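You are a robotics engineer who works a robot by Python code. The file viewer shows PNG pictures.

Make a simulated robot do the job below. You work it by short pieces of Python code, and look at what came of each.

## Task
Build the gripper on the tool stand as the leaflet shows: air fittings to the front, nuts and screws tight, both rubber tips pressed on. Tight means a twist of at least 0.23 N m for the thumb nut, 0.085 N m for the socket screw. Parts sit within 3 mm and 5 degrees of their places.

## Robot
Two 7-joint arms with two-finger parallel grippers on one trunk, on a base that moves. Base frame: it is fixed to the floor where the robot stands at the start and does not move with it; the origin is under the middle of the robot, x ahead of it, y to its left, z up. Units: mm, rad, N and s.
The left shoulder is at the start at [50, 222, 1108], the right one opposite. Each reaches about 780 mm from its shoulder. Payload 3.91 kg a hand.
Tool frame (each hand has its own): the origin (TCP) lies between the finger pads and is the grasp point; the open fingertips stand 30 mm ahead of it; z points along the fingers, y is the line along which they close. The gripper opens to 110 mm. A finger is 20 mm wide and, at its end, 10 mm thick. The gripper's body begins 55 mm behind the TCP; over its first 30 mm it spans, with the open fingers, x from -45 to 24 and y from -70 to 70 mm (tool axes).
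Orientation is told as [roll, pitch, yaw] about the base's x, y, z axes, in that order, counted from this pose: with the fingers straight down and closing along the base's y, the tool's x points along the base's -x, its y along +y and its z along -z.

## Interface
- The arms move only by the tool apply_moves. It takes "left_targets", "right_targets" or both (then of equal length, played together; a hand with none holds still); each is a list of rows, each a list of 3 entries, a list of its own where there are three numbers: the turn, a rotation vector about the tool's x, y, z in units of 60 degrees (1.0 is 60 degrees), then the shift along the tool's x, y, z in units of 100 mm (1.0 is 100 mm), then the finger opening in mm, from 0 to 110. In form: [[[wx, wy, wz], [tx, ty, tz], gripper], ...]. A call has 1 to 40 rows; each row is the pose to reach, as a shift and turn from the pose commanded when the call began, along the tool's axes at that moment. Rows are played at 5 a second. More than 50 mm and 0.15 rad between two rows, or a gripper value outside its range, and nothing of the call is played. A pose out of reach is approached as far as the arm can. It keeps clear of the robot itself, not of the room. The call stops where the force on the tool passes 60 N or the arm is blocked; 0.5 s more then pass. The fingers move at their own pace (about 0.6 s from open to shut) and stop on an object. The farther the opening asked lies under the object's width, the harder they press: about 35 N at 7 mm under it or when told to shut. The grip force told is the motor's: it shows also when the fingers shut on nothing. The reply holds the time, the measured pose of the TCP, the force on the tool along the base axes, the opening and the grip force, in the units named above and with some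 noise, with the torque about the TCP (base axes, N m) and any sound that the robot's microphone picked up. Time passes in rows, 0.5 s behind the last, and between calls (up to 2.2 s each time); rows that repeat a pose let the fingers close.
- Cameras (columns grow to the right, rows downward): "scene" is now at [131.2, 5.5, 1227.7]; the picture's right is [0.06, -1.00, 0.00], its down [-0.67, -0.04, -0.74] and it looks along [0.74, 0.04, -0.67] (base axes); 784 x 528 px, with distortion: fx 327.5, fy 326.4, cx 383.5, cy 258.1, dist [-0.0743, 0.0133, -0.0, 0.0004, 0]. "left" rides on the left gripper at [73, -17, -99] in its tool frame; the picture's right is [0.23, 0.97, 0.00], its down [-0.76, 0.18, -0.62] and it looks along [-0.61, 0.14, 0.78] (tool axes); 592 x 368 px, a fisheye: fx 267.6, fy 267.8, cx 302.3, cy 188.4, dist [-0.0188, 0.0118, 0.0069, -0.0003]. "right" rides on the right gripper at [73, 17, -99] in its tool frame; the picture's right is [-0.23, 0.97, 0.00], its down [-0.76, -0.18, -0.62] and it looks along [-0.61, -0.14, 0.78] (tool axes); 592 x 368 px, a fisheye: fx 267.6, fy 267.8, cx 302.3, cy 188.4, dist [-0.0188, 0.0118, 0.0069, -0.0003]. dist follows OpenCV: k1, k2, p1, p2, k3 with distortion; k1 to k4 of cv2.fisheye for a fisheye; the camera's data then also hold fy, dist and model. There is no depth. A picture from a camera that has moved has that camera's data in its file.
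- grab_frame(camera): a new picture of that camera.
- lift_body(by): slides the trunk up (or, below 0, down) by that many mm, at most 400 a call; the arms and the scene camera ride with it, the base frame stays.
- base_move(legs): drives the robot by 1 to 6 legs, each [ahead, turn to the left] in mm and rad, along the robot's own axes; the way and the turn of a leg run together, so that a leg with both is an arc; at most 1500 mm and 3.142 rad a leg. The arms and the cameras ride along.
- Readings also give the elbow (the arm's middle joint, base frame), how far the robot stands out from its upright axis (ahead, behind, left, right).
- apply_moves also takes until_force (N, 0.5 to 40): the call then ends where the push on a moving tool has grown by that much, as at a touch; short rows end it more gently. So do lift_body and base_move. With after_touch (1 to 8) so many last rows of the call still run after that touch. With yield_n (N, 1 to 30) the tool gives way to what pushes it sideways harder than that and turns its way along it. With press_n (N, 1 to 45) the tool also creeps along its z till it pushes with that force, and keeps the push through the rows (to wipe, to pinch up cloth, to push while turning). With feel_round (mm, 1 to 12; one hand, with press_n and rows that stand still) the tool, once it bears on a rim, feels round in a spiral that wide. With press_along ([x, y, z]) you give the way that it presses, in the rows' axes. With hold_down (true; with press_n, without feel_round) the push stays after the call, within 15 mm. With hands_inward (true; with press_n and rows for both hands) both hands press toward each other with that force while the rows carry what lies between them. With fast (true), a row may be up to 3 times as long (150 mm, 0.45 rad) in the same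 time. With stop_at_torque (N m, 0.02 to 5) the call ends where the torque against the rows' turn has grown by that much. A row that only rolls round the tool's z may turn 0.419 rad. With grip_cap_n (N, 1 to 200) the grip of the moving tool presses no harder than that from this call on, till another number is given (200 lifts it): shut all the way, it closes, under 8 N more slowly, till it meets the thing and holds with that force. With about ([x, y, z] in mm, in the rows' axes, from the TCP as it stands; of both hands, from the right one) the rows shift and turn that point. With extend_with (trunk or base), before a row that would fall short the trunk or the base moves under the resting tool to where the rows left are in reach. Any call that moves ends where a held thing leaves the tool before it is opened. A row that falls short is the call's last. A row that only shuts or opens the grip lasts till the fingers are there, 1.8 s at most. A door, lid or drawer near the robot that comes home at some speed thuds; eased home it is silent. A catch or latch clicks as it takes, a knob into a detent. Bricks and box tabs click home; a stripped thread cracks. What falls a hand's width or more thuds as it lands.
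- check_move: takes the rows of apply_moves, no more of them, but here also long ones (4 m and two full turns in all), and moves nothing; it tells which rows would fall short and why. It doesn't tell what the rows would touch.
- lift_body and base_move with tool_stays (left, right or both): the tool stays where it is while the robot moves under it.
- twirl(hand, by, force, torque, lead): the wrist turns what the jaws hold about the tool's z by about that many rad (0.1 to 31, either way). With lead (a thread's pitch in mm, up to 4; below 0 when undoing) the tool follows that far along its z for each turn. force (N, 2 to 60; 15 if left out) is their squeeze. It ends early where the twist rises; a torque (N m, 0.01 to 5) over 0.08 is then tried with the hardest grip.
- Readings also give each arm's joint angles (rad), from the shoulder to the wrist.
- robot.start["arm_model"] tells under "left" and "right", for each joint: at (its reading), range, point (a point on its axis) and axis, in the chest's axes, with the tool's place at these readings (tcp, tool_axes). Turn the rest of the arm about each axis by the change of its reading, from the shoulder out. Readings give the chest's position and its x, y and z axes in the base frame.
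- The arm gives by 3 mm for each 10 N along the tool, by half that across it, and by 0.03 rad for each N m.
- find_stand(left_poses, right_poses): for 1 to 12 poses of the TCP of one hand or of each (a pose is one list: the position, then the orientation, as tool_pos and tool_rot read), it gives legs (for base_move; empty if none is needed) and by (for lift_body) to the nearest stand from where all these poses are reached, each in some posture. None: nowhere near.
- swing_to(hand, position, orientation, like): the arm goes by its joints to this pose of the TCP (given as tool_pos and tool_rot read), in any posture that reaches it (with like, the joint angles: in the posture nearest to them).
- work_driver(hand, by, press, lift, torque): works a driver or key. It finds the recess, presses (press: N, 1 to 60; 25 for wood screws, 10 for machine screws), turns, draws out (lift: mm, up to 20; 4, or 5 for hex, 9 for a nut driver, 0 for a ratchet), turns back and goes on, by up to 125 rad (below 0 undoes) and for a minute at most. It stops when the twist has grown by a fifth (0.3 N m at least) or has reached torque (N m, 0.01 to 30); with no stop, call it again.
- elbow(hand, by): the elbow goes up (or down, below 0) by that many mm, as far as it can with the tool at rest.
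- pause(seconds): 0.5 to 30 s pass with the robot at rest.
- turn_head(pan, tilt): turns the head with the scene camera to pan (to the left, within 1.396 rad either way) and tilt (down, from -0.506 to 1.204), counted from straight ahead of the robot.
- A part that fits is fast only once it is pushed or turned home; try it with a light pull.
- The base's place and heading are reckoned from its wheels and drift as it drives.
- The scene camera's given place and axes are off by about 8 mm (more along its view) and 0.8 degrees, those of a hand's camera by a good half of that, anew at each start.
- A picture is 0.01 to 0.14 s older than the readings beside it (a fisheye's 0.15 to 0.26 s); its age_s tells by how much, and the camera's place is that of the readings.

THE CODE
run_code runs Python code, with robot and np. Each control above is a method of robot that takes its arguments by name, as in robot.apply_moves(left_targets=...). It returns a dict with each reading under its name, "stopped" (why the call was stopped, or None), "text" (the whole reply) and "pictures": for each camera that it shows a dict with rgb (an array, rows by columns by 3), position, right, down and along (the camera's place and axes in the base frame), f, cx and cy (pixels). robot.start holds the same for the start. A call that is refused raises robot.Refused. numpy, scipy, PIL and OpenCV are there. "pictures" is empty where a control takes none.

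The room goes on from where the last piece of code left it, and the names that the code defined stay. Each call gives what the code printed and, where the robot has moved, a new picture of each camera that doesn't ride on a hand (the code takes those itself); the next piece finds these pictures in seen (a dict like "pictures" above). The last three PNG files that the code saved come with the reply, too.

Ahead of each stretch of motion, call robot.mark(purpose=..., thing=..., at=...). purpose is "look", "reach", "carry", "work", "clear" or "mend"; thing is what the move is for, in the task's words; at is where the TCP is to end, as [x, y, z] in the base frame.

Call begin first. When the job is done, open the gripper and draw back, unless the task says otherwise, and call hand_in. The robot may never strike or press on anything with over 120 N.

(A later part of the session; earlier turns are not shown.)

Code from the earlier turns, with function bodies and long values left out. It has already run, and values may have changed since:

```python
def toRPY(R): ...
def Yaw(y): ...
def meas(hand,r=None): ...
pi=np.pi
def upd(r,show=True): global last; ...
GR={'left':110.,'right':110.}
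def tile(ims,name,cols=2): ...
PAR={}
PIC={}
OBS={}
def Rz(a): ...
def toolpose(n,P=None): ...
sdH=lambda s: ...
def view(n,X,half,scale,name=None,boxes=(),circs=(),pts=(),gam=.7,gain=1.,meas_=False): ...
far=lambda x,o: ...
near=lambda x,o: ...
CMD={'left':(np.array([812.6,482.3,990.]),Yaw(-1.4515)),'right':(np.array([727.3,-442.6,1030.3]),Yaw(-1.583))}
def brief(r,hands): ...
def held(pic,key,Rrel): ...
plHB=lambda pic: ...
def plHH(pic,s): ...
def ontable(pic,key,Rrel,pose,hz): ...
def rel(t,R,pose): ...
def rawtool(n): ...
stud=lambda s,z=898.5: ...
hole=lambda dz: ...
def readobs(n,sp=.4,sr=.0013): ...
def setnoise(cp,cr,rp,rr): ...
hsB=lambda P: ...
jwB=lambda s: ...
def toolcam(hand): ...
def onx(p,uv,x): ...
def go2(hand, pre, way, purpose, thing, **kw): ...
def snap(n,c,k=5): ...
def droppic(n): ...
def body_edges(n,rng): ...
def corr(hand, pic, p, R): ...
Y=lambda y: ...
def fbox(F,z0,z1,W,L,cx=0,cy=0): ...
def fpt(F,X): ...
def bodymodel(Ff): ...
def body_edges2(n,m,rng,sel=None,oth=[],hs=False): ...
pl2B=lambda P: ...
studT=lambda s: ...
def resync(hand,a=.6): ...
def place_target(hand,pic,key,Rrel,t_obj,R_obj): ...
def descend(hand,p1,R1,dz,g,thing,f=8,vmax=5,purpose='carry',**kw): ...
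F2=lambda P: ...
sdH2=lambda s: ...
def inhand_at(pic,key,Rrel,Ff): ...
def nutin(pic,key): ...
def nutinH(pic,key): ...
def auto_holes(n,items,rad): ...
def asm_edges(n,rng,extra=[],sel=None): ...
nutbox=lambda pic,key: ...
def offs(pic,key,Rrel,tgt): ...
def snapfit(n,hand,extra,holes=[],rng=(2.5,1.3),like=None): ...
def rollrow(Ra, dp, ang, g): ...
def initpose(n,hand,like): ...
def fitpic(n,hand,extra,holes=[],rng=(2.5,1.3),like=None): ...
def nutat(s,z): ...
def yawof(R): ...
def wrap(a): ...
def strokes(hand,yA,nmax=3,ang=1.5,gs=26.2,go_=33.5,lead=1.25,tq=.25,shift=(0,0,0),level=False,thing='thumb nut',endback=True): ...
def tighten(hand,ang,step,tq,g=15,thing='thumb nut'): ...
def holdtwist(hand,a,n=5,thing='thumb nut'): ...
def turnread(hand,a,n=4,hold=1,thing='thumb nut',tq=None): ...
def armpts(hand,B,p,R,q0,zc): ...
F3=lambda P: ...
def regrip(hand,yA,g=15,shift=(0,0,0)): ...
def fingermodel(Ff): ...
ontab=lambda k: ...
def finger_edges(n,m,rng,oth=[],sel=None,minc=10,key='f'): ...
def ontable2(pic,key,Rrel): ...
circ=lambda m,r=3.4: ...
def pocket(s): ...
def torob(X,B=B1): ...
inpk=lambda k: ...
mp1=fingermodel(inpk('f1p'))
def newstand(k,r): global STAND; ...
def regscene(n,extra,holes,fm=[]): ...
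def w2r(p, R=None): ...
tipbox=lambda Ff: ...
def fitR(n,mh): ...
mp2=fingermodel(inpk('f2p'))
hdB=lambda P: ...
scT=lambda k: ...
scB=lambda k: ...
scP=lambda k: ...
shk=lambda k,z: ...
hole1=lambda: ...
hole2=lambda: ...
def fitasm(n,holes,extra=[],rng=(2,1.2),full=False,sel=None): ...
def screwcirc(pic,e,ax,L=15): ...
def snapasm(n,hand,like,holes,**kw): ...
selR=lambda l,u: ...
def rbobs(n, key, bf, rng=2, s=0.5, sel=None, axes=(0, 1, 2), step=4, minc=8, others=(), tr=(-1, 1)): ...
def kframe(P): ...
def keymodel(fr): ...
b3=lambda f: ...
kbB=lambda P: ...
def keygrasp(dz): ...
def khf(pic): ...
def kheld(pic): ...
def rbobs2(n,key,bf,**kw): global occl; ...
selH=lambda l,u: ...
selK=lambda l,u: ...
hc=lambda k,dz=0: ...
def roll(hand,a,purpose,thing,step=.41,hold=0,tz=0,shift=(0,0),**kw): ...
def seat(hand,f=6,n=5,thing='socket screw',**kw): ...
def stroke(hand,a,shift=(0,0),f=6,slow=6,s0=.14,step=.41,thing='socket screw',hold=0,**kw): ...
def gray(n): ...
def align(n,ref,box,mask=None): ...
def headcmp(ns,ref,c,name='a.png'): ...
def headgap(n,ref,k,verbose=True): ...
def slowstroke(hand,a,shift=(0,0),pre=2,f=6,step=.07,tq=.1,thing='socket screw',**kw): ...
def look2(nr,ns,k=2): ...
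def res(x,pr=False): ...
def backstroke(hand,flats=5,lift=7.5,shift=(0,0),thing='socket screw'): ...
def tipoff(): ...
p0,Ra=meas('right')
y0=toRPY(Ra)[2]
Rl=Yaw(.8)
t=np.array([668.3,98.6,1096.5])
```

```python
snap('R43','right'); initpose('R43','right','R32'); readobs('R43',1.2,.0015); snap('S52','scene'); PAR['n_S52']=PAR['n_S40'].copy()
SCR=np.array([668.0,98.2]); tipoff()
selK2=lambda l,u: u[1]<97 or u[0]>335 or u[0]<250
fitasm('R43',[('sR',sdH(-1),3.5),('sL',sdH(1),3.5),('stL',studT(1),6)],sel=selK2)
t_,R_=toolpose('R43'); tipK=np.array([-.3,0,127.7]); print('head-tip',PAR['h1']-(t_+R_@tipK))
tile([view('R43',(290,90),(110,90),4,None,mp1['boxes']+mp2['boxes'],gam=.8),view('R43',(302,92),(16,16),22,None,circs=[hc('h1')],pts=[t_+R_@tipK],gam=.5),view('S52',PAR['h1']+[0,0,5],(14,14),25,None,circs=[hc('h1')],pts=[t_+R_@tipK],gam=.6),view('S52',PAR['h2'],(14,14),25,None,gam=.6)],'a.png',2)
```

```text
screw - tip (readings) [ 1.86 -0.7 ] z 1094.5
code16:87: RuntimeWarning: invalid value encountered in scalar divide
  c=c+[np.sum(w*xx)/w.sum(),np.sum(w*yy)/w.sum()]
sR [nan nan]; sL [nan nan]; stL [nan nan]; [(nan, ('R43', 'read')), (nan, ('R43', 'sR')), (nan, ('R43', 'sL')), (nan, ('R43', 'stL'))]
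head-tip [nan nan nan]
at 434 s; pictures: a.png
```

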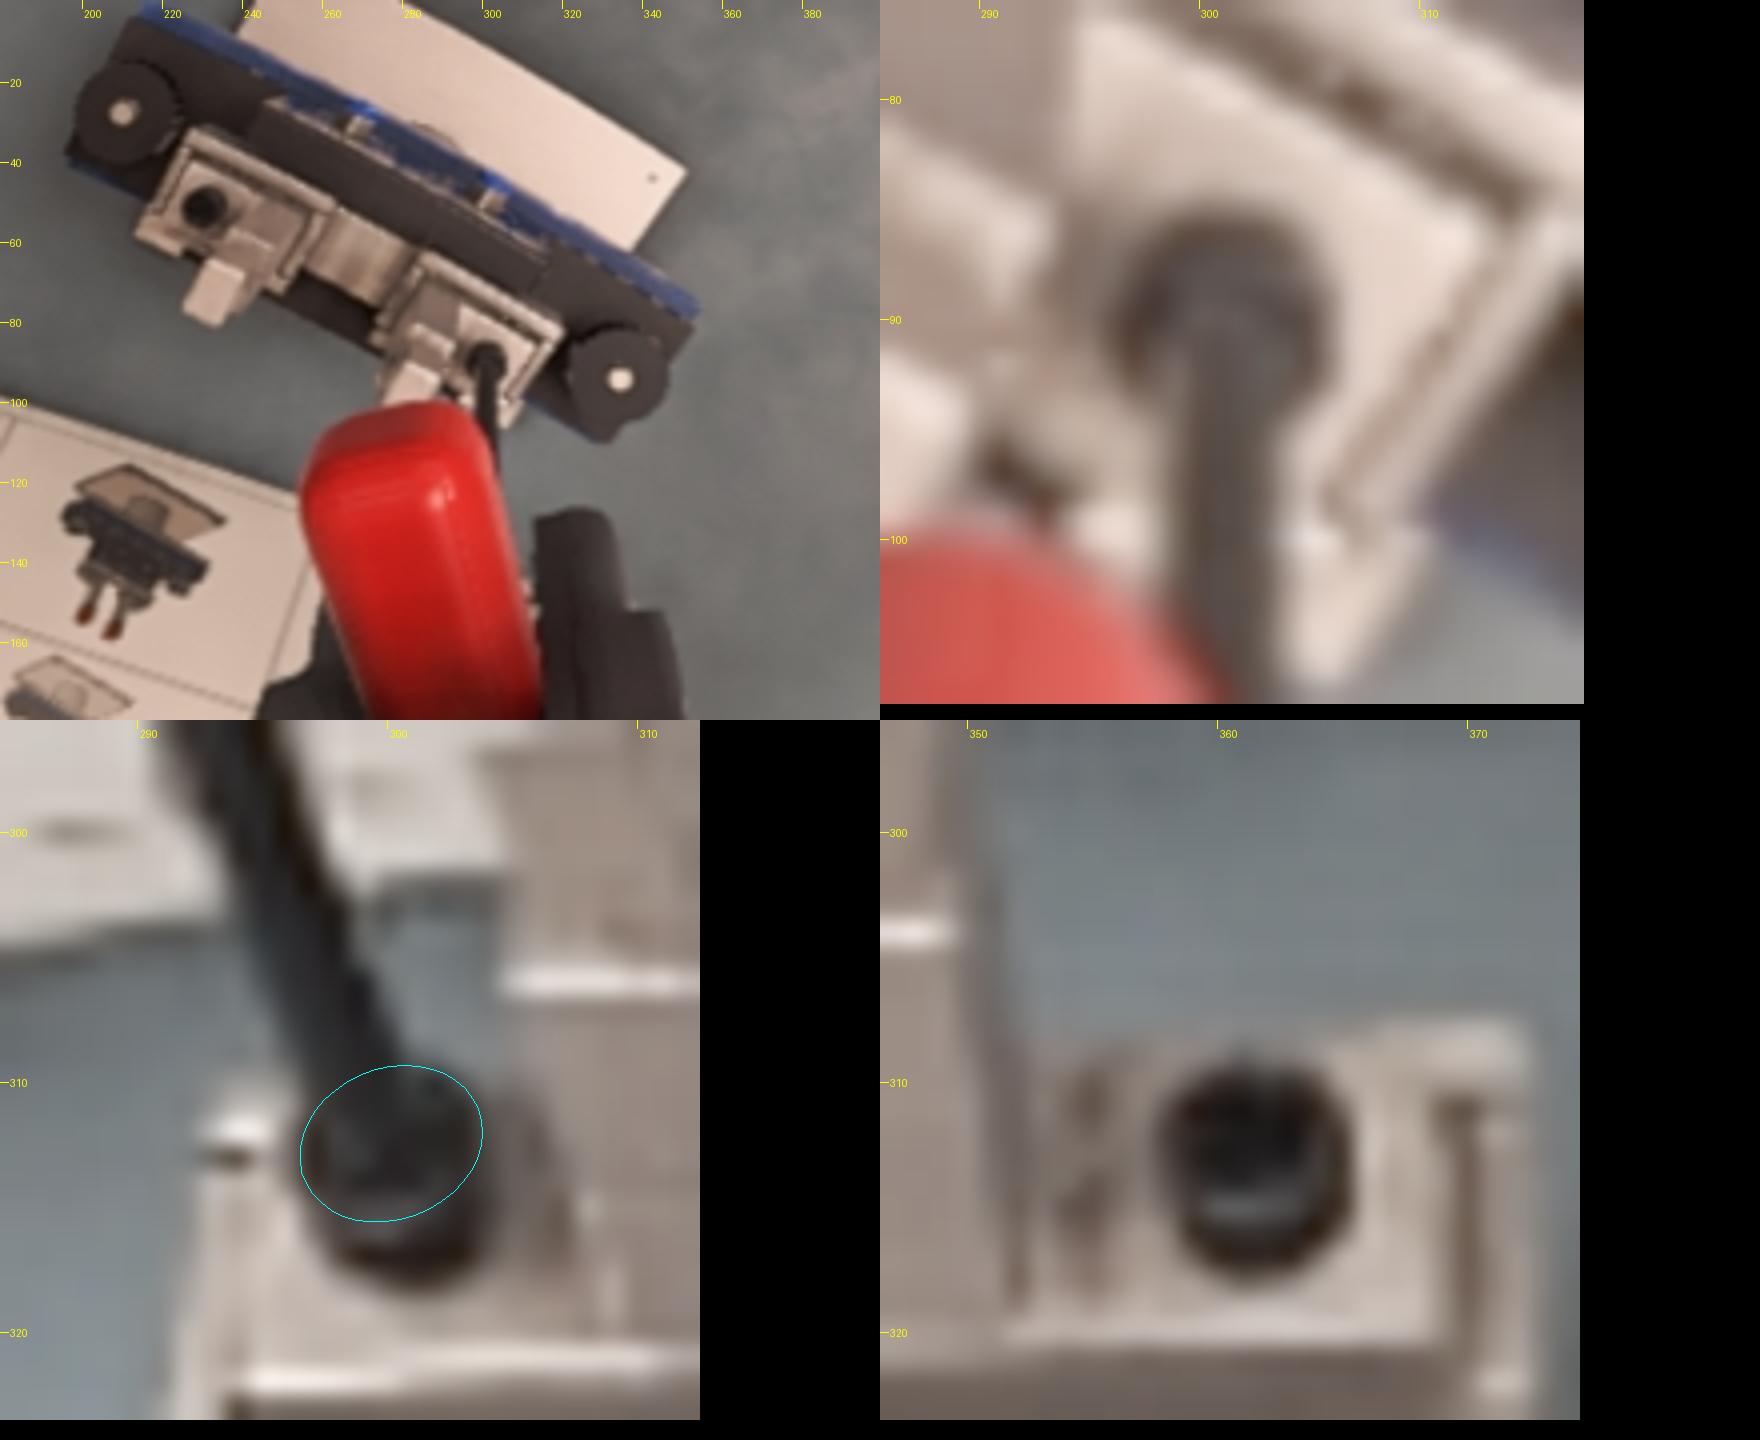

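```python
for k in [k for k in OBS if k[0]=='R43']: OBS.pop(k)
PAR['n_R43']=np.zeros(6); initpose('R43','right','R32'); readobs('R43',1.5,.0015)
fitasm('R43',[('sL',sdH(1),3.5),('stL',studT(1),6),('stR',studT(-1),6)],sel=selK2)
t_,R_=toolpose('R43'); print('head-tip',PAR['h1']-(t_+R_@tipK),t_,meas('right')[0],PIC['R43']['p'].get('age_s'))
fitasm('S52',[],sel=lambda l,u: not(288<u[0]<305 and u[1]<318))
tile([view('R43',(290,90),(110,90),4,None,mp1['boxes']+mp2['boxes'],gam=.8),view('R43',(302,92),(16,16),22,None,circs=[hc('h1')],pts=[t_+R_@tipK],gam=.5),view('S52',PAR['h1']+[0,0,5],(14,14),25,None,circs=[hc('h1')],pts=[t_+R_@(tipK-[0,0,k]) for k in range(0,40,5)],gam=.6)],'a.png',2)
```

```text
sL [-0.1  0.1]; stL [ 0.3 -0.5]; stR [ 1.2 -0.2]; [(1.1, ('R43', 'p2ten')), (1.1, ('R43', 'p1foot')), (1.1, ('R43', 'jw-1')), (1.1, ('R43', 'p2foot'))]
head-tip [ 1.11  0.19 -7.37] [ 666.64   97.53 1096.07] [ 666.5   98.9 1094.5] 0.214
[(1.3, ('S52', 'p2up')), (1.0, ('S52', 'p2ten')), (0.8, ('S52', 'p1ten')), (0.7, ('S52', 'p1foot'))]
at 434 s; pictures: a.png
```

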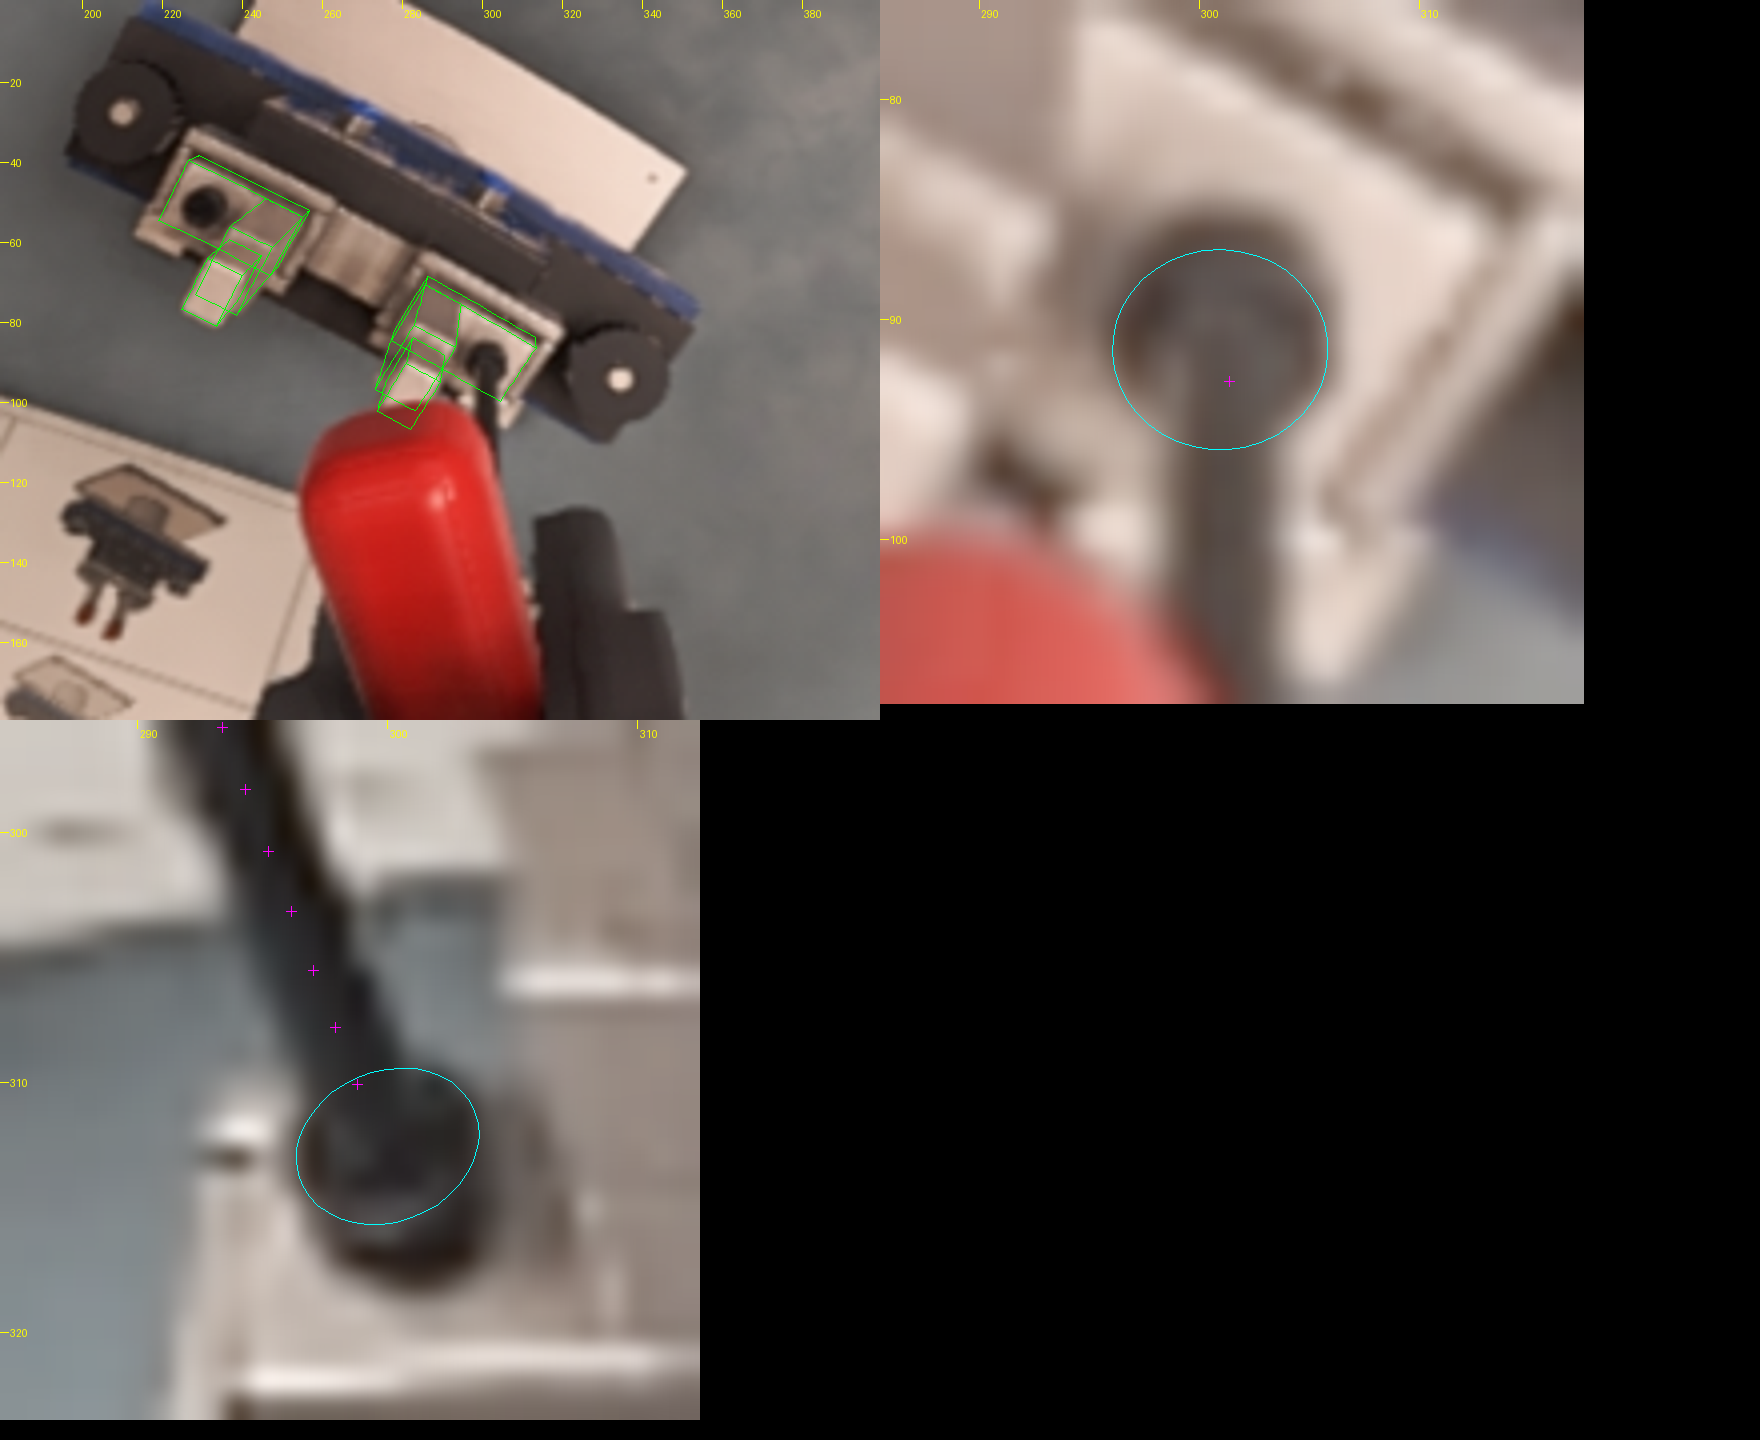

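```python
def stroke(hand,a,shift=(0,0),f=5,pre=3,slow=6,s0=.14,step=.41,tq=.25,thing='socket screw'):
    g=float(GR[hand]); an=[0]*pre+[s0*(k+1) for k in range(slow)]; a0=an[-1] if an else 0
    n=int(np.ceil((a-a0)/step-1e-9)); an+=[a0+(a-a0)*(k+1)/n for k in range(n)]
    s_=meas(hand)[1].T@np.r_[shift,0]
    rows=[[[0,0,float(x/(pi/3))],[float(s_[0]/100),float(s_[1]/100),0],g] for x in an]
    robot.mark(purpose='work',thing=thing,at=[float(x) for x in meas(hand)[0]-[0,0,7 if pre else 0]])
    y0=toRPY(meas(hand)[1])[2]
    r=upd(robot.apply_moves(**{hand+'_targets':rows},press_n=f,stop_at_torque=tq),False); CMD[hand]=meas(hand,r); brief(r,[hand]); print('turned',round((y0-toRPY(meas(hand)[1])[2]+.3)%(2*pi)-.3,3)); return r
r=stroke('right',5.0,shift=(.5,0),pre=4,slow=8); tipoff()
look2('R44','S53',1)
```

```text
t=438.9 stopped=None
 right p=[ 667.9   99.  1087.7] rpy=[0.001, -0.003, 2.082] dev=[0. 0. 0.] drot=[0. 0. 0.] F=[-1.8, 0.8, 5.3] T=[0.03, 0.12, 0.02] w=16.9 grip=35.0 q=[ 2.13 -0.15 -1.79  1.54 -0.99  1.32  2.54] 
 chest z 1190.0 ["right joints allow a turn about the tool's z of: [0.698, -5.585]", 'stops so far: 1']
turned 4.999
screw - tip (readings) [ 0.4  -1.07] z 1087.7
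S53 dy 0.60 gap 0.37 r 4.49
at 439 s; pictures: scene, a.png
```

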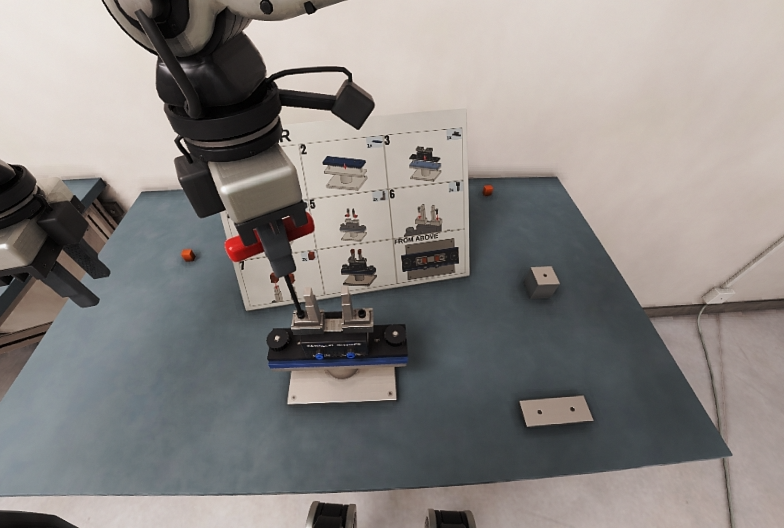

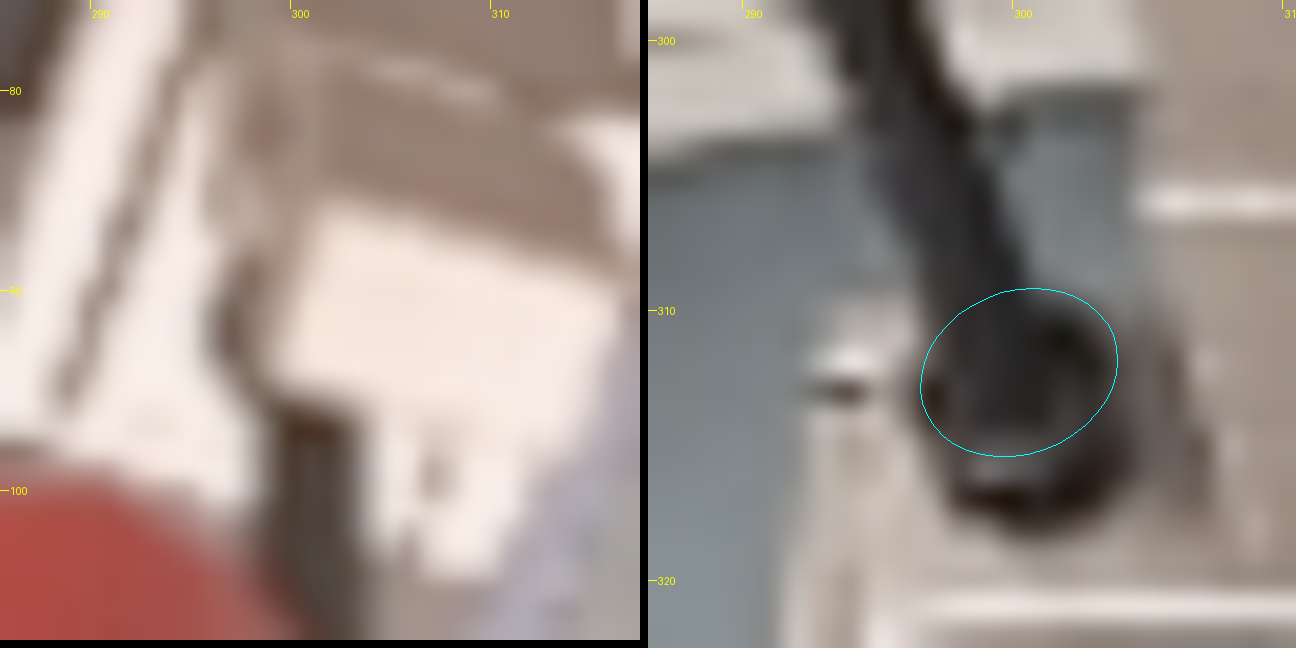

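```python
r=backstroke('right',5,7,(-.5,.2)); tipoff()
r=stroke('right',5*pi/3,pre=3,slow=6); tipoff()
look2('R45','S54',1)
```

```text
t=442.4 stopped=None
 right p=[ 667.5  100.2 1093.6] rpy=[-0.001, 0.004, 1.033] dev=[0. 0. 0.] drot=[0. 0. 0.] F=[-0.6, 0.4, -1.1] T=[0.01, -0.04, 0.01] w=16.9 grip=34.9 q=[ 1.71 -0.14 -1.4   1.54 -1.43  1.73 -2.54] 
 chest z 1190.0 ["right joints allow a turn about the tool's z of: [5.934, -0.349]", 'stops so far: 1']
screw - tip (readings) [ 0.65 -1.5 ] z 1093.6
t=447.2 stopped=None
 right p=[ 668.7  100.  1085.2] rpy=[0.0, -0.01, 2.072] dev=[0. 0. 0.] drot=[0. 0. 0.] F=[-1.0, 1.1, 5.3] T=[0.12, 0.13, -0.02] w=16.9 grip=34.9 q=[ 2.03 -0.13 -1.72  1.55 -1.09  1.38  2.59] 
 chest z 1190.0 ["right joints allow a turn about the tool's z of: [0.698, -5.585]", 'stops so far: 1']
turned 5.244
screw - tip (readings) [-0.09 -2.92] z 1085.2
S54 dy 0.57 gap 0.18 r 4.50
at 447 s; pictures: scene, a.png
```

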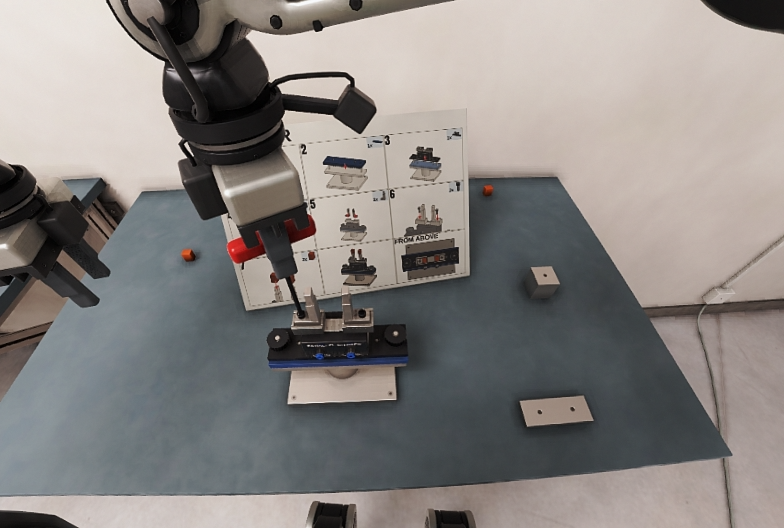

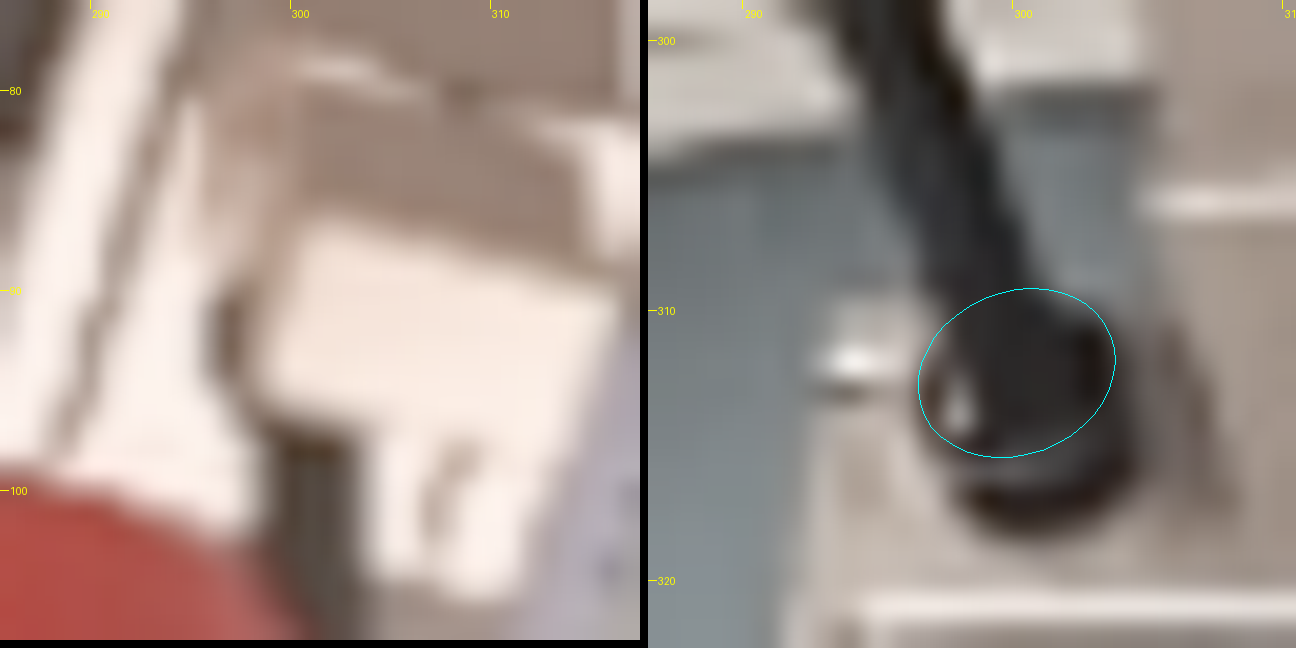

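```python
r=backstroke('right',5,8,(-.3,.2)); tipoff()
r=stroke('right',5*pi/3,pre=3,slow=4); tipoff()
look2('R46','S55',1)
```

```text
t=450.8 stopped=None
 right p=[ 668.2   99.8 1091.9] rpy=[0.002, 0.004, 1.027] dev=[0. 0. 0.] drot=[0. 0. 0.] F=[0.2, -0.6, -0.2] T=[0.0, -0.02, -0.02] w=16.9 grip=34.8 q=[ 1.7  -0.14 -1.38  1.54 -1.45  1.75 -2.54] 
 chest z 1190.0 ["right joints allow a turn about the tool's z of: [5.934, -0.349]", 'stops so far: 1']
screw - tip (readings) [ 0.28 -1.3 ] z 1091.9
t=455.6 stopped=None
 right p=[ 666.9   99.6 1083.5] rpy=[-0.007, -0.003, 2.074] dev=[0. 0. 0.] drot=[0. 0. 0.] F=[0.5, 1.4, 3.9] T=[0.13, -0.11, 0.01] w=16.9 grip=34.4 q=[ 1.99 -0.13 -1.67  1.56 -1.16  1.42  2.63] 
 chest z 1190.0 ["right joints allow a turn about the tool's z of: [0.698, -5.585]", 'stops so far: 1']
turned 5.236
screw - tip (readings) [ 0.5  -2.17] z 1083.5
S55 dy 0.54 gap -0.66 r 4.52
at 456 s; pictures: scene, a.png
```

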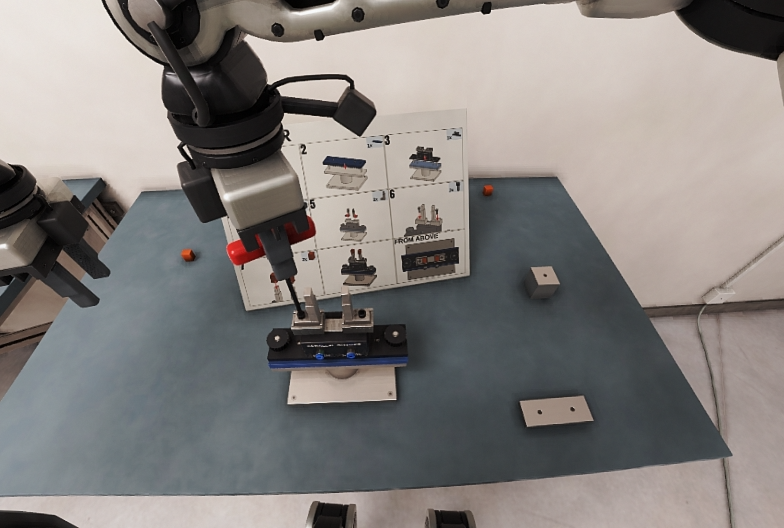

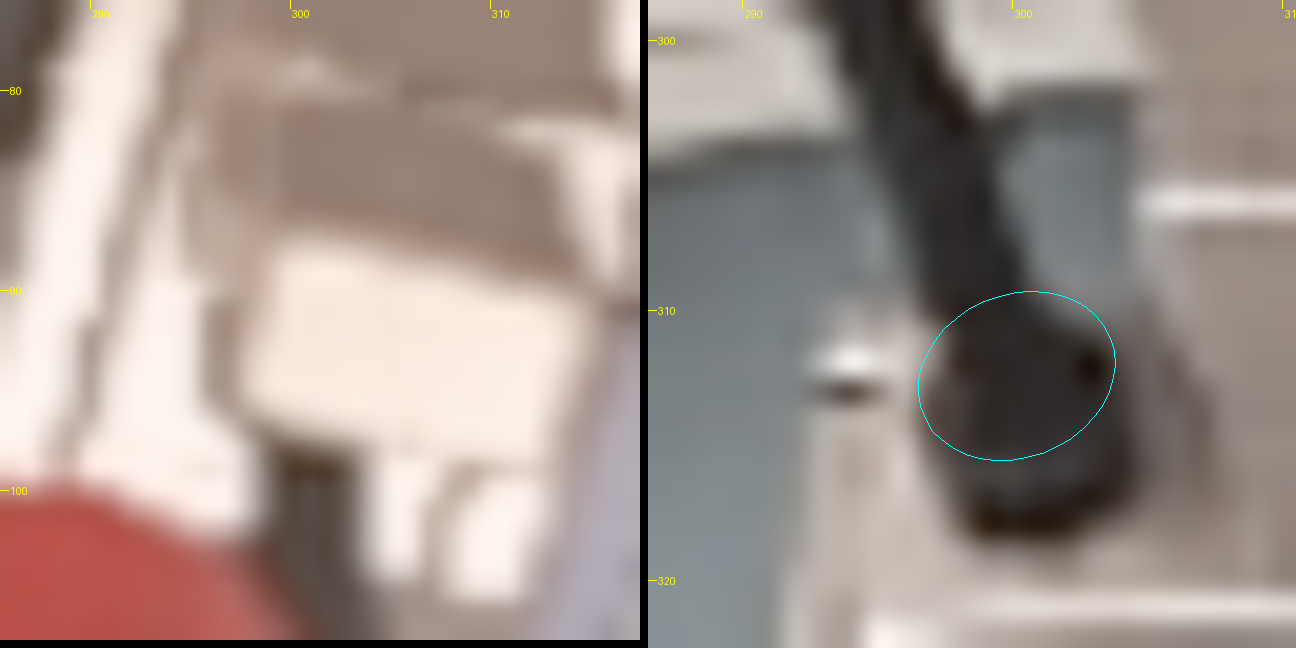

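```python
r=backstroke('right',5,8,(.1,.3)); tipoff()
r=stroke('right',5*pi/3,pre=3,slow=4,step=.2,tq=.16,f=6); tipoff()
look2('R47','S56',1)
```

```text
t=459.0 stopped=None
 right p=[ 666.7   97.9 1091.5] rpy=[0.002, 0.002, 1.029] dev=[0. 0. 0.] drot=[0. 0. 0.] F=[-0.7, -0.1, -0.4] T=[0.0, 0.01, -0.03] w=16.9 grip=35.1 q=[ 1.72 -0.14 -1.41  1.54 -1.42  1.71 -2.54] 
 chest z 1191.7 ["right joints allow a turn about the tool's z of: [5.934, -0.349]", 'stops so far: 1']
screw - tip (readings) [1.65 0.39] z 1091.5
t=465.7 stopped=None
 right p=[ 668.6  100.3 1086. ] rpy=[0.002, -0.003, 2.076] dev=[0. 0. 0.] drot=[0. 0. 0.] F=[-0.3, -0.8, 7.3] T=[-0.11, 0.03, 0.04] w=16.9 grip=35.0 q=[ 2.08 -0.14 -1.76  1.54 -1.04  1.35  2.57] 
 chest z 1191.8 ["right joints allow a turn about the tool's z of: [0.698, -5.585]", 'stops so far: 1']
turned 5.236
screw - tip (readings) [-0.19 -2.31] z 1086.0
S56 dy 0.28 gap -0.59 r 4.52
at 466 s; pictures: scene, a.png
```

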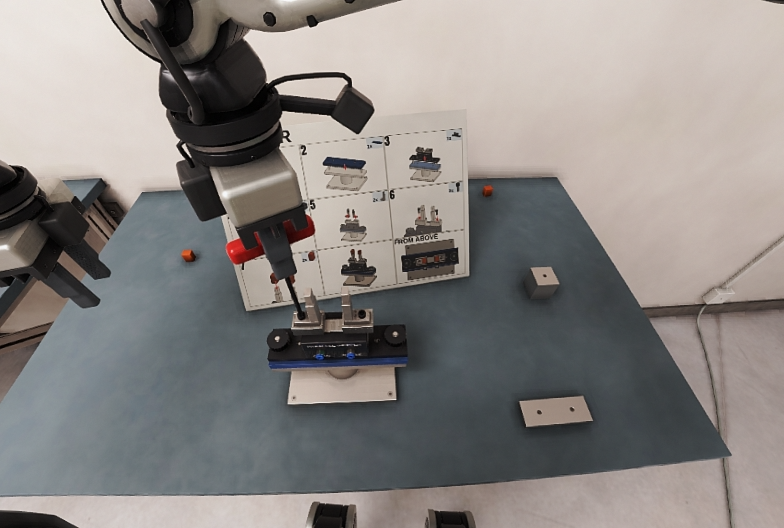

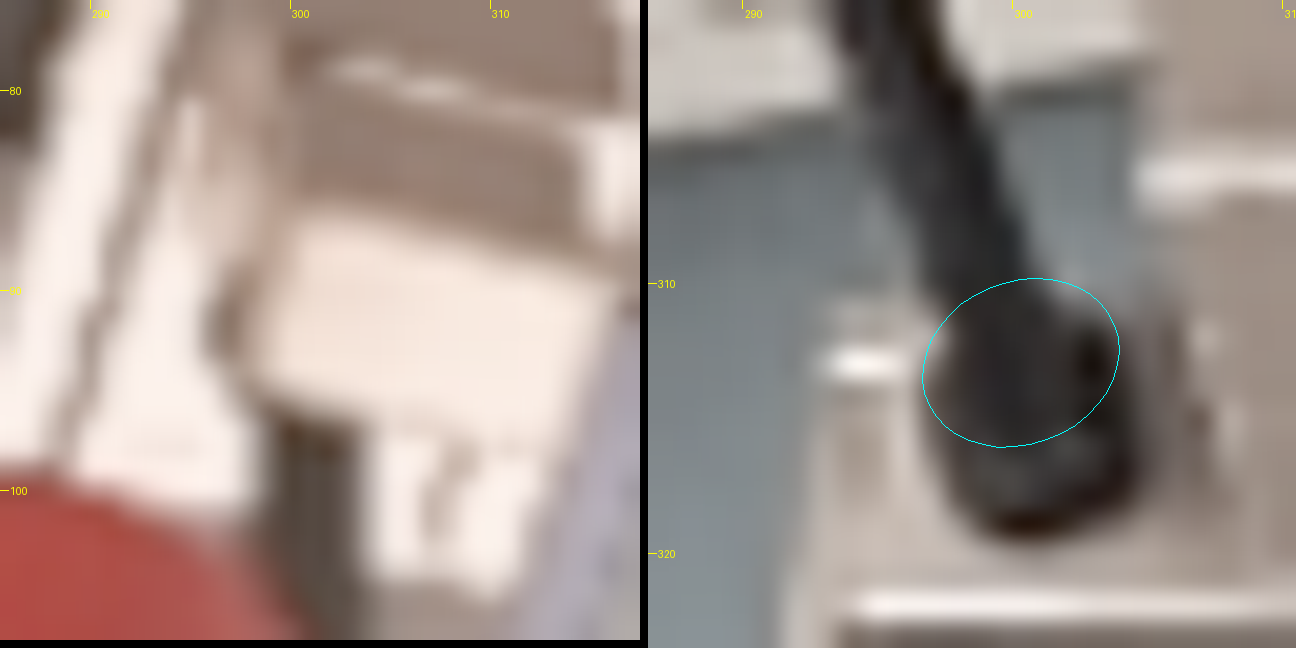

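```python
r=backstroke('right',5,6,(0,0)); tipoff()
r=slowstroke('right',2.9,pre=3,step=.08,tq=.16,f=6); tipoff()
look2('R48','S57',1)
```

```text
t=469.2 stopped=None
 right p=[ 668.    99.3 1090.1] rpy=[0.003, 0.002, 1.036] dev=[0. 0. 0.] drot=[0. 0. 0.] F=[0.3, -0.2, -0.2] T=[0.0, 0.0, 0.02] w=16.9 grip=34.8 q=[ 1.7  -0.14 -1.4   1.54 -1.44  1.73 -2.54] 
 chest z 1191.7 ["right joints allow a turn about the tool's z of: [5.934, -0.349]", 'stops so far: 1']
screw - tip (readings) [ 0.46 -1.08] z 1090.1
t=477.6 stopped=None
 right p=[ 666.7   98.  1086. ] rpy=[0.003, -0.002, -1.864] dev=[0. 0. 0.] drot=[0. 0. 0.] F=[-0.6, -0.7, 6.4] T=[-0.09, 0.04, 0.02] w=16.9 grip=35.0 q=[ 1.83 -0.13 -1.53  1.55 -1.32  1.59  0.34] 
 chest z 1191.5 ["right joints allow a turn about the tool's z of: [2.967, -3.316]", 'stops so far: 1']
turned 2.9
screw - tip (readings) [1.01 0.55] z 1086.0
S57 dy 0.30 gap -0.84 r 4.53
at 478 s; pictures: scene, a.png
```

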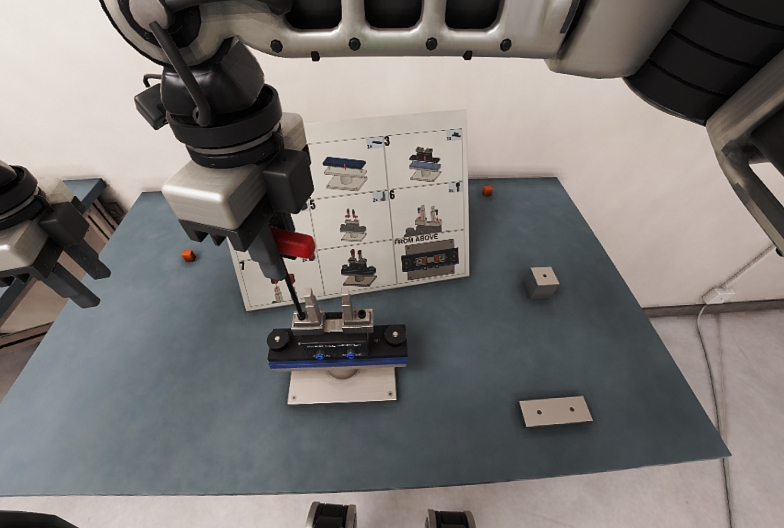

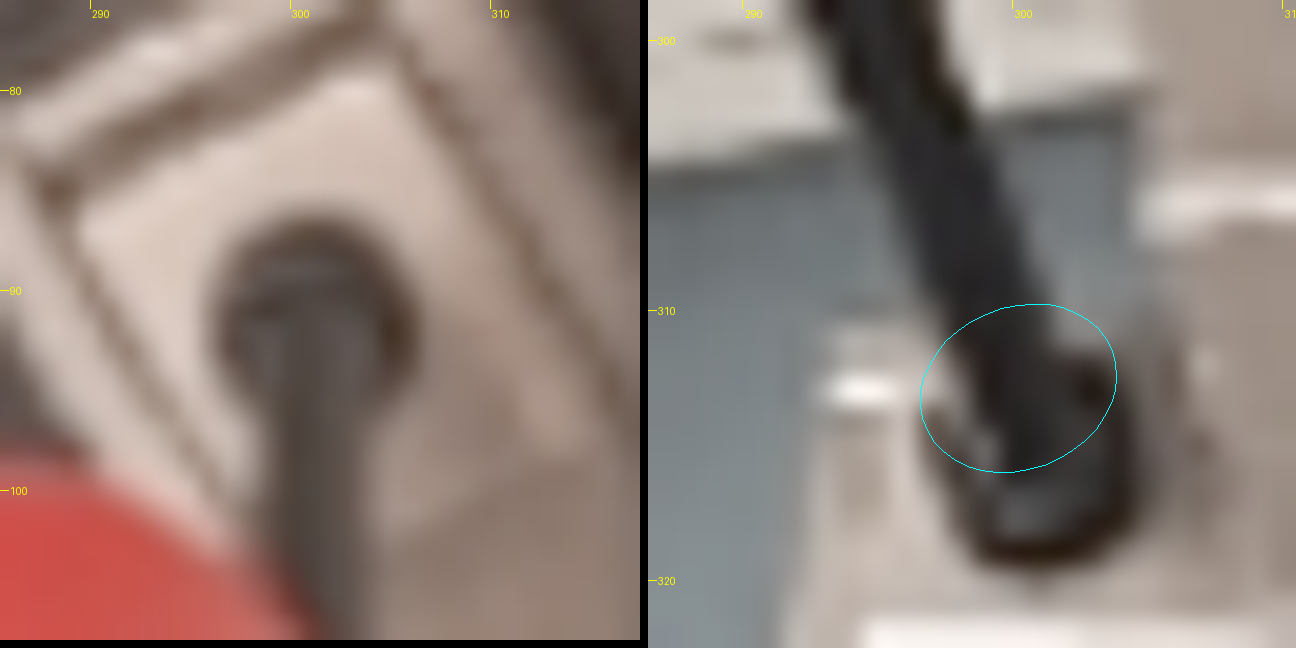

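```python
sh=meas('right')[1].T@np.array([.5,.7,0])
r=slowstroke('right',2.4,shift=sh[:2],pre=0,step=.06,tq=.15,f=6); tipoff()
look2('R49','S58',1)
```

```text
t=486.2 stopped=None
 right p=[ 667.7   99.6 1083.4] rpy=[0.001, 0.0, 2.01] dev=[0. 0. 0.] drot=[0. 0. 0.] F=[-0.5, -1.5, 6.7] T=[-0.04, 0.04, 0.04] w=16.9 grip=34.9 q=[ 2.03 -0.14 -1.72  1.55 -1.1   1.38  2.66] 
 chest z 1191.5 ["right joints allow a turn about the tool's z of: [0.698, -5.76]", 'stops so far: 1']
turned 2.409
screw - tip (readings) [ 0.42 -1.35] z 1083.4
S58 dy 0.21 gap -0.87 r 4.53
at 486 s; pictures: scene, a.png
```

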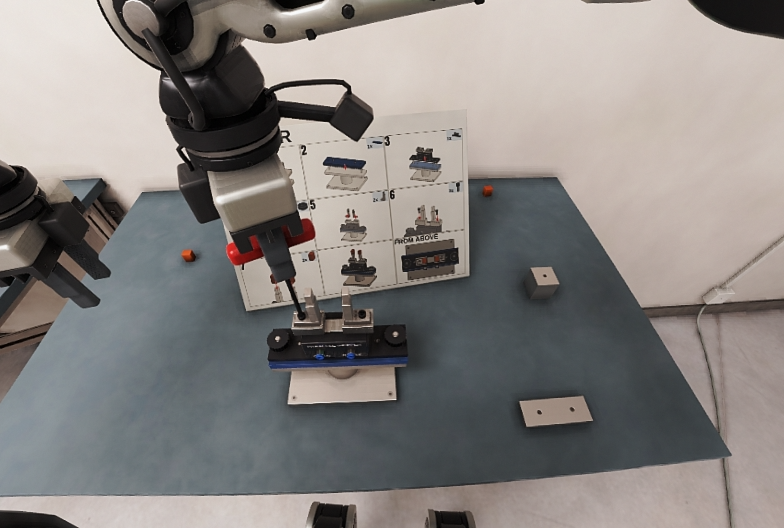

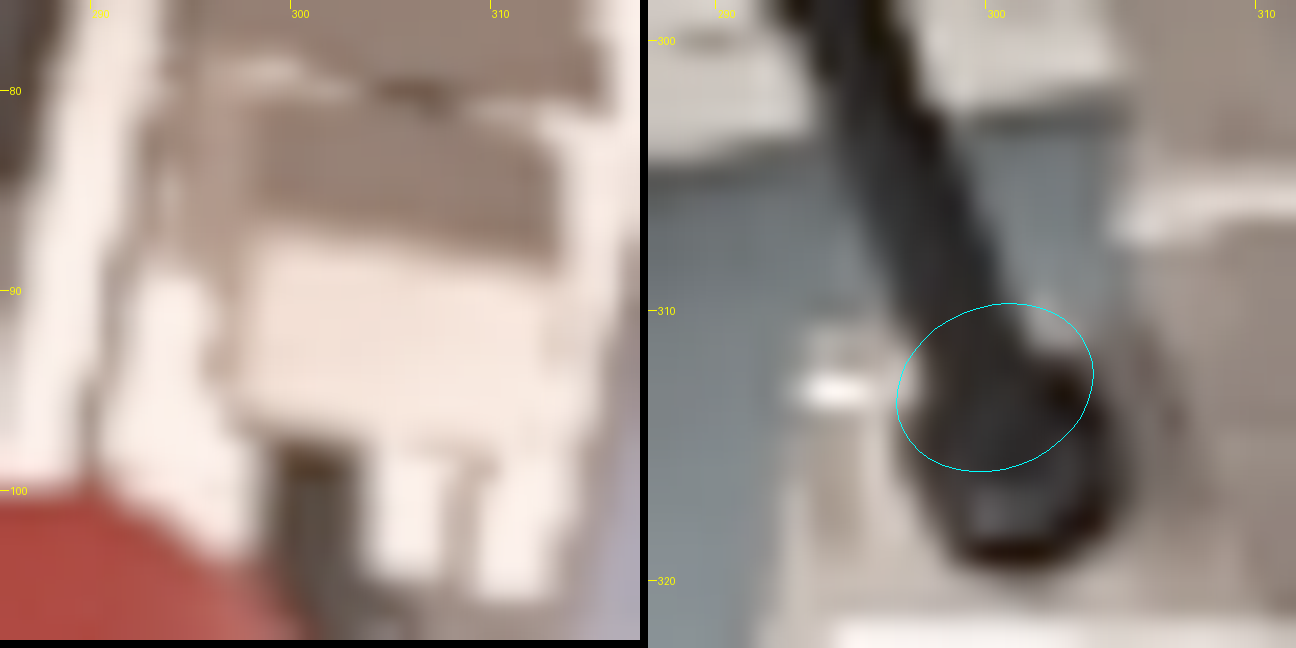

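```python
r=slowstroke('right',.36,pre=0,step=.05,tq=.14,f=6); tipoff()
```

```text
t=488.1 stopped=None
 right p=[ 667.7   99.1 1083.3] rpy=[-0.005, -0.003, 1.66] dev=[0. 0. 0.] drot=[0. 0. 0.] F=[0.2, -1.9, 3.8] T=[-0.07, -0.02, 0.06] w=16.9 grip=35.5 q=[ 2.07 -0.14 -1.76  1.55 -1.06  1.34  3.  ] 
 chest z 1191.4 ["right joints allow a turn about the tool's z of: [0.349, -6.109]", 'stops so far: 1']
turned 0.35
screw - tip (readings) [-0.3  -1.34] z 1083.3
at 488 s; pictures: scene
```

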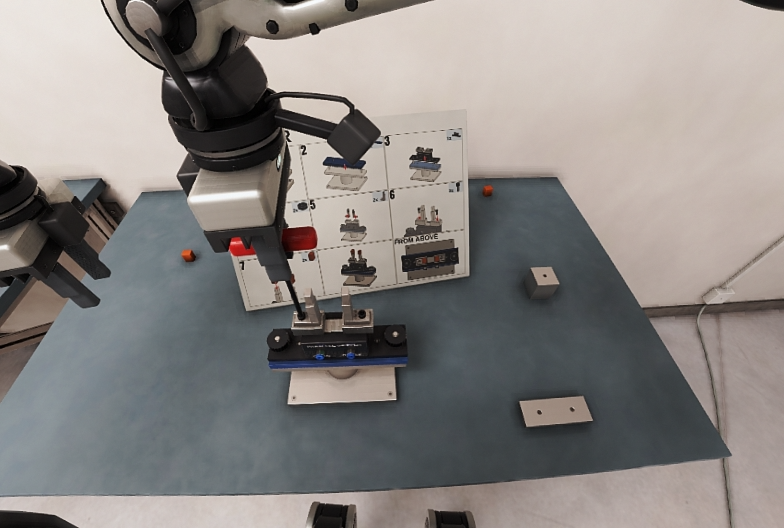

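```python
r=backstroke('right',4,8,(0,-.2)); tipoff()
r=slowstroke('right',2.2,pre=3,step=.06,tq=.16,f=7); tipoff()
look2('R50','S59',1)
```

```text
t=490.9 stopped=None
 right p=[ 669.1   99.5 1089.2] rpy=[0.001, -0.002, -0.44] dev=[0. 0. 0.] drot=[0. 0. 0.] F=[0.1, 0.2, -0.3] T=[0.02, 0.04, -0.01] w=16.9 grip=34.8 q=[ 1.74 -0.14 -1.44  1.54 -1.4   1.68 -1.08] 
 chest z 1191.5 ["right joints allow a turn about the tool's z of: [4.538, -1.92]", 'stops so far: 1']
screw - tip (readings) [-1.39 -1.31] z 1089.2
t=499.4 stopped=None
 right p=[ 669.1  100.7 1086.5] rpy=[-0.002, 0.004, -2.635] dev=[0. 0. 0.] drot=[0. 0. 0.] F=[-0.2, 0.8, 6.1] T=[0.03, 0.01, -0.01] w=16.9 grip=35.5 q=[ 1.86 -0.13 -1.56  1.54 -1.28  1.55  1.09] 
 chest z 1191.4 ["right joints allow a turn about the tool's z of: [2.269, -4.014]", 'stops so far: 1']
turned 2.195
screw - tip (readings) [-1.42 -2.97] z 1086.5
S59 dy 0.15 gap -0.78 r 4.53
at 499 s; pictures: scene, a.png
```

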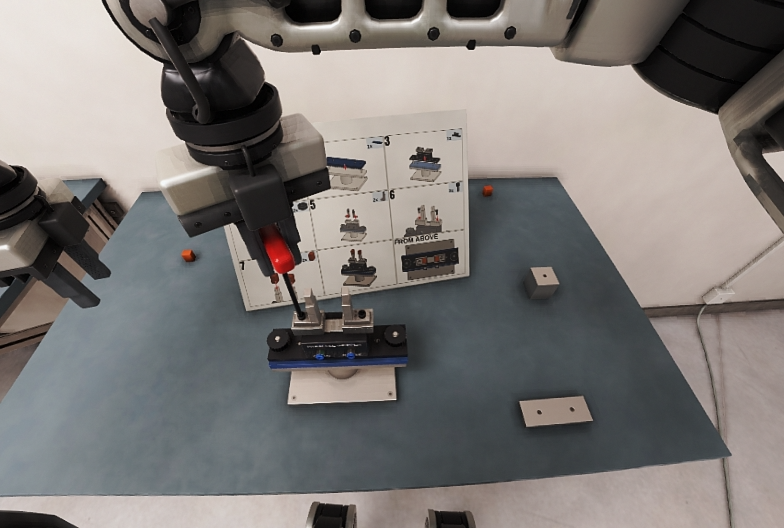

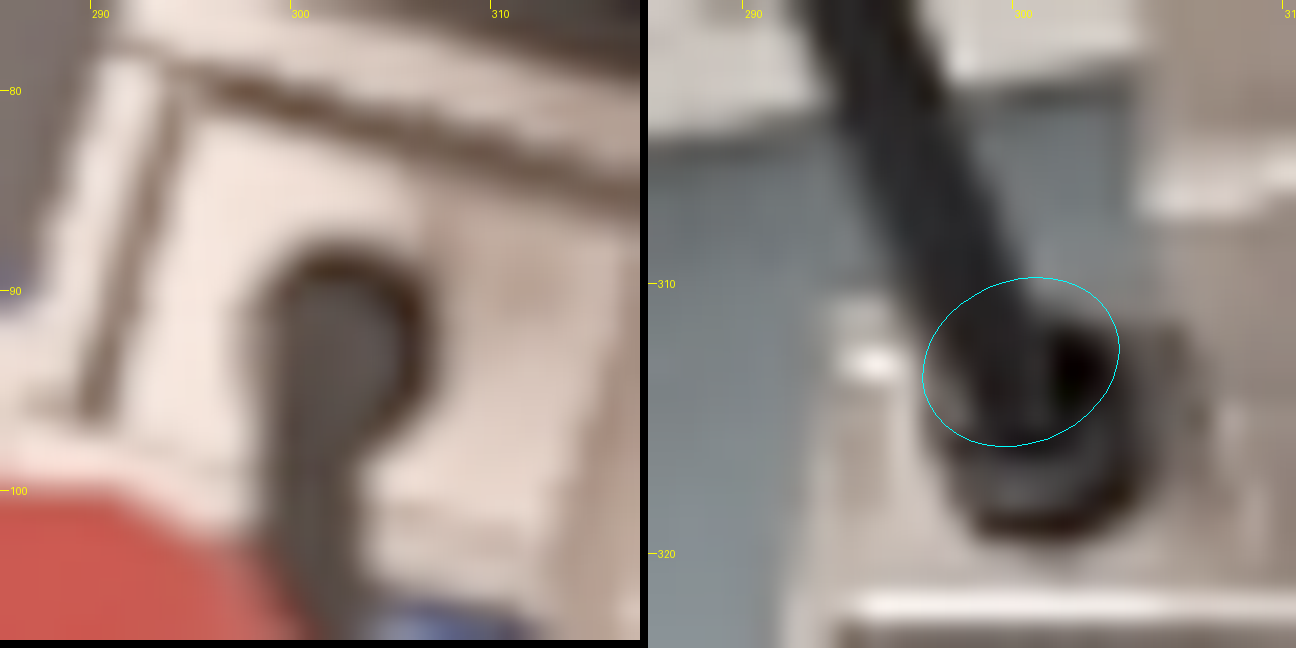

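```python
sh=meas('right')[1].T@np.array([-.8,-1.3,0])
r=slowstroke('right',1.9,shift=sh[:2],pre=1,step=.055,tq=.16,f=6); tipoff()
look2('R51','S60',1)
```

```text
t=508.1 stopped=None
 right p=[ 668.2   99.3 1082.8] rpy=[-0.002, -0.004, 1.747] dev=[0. 0. 0.] drot=[0. 0. 0.] F=[-0.9, 0.7, 7.4] T=[0.0, 0.02, 0.15] w=16.9 grip=34.8 q=[ 2.03 -0.13 -1.72  1.56 -1.1   1.38  2.93] 
 chest z 1191.5 ["right joints allow a turn about the tool's z of: [0.349, -5.934]", 'stops so far: 1']
turned 1.901
screw - tip (readings) [-0.36 -1.65] z 1082.8
S60 dy 0.35 gap -0.89 r 4.53
at 508 s; pictures: scene, a.png
```

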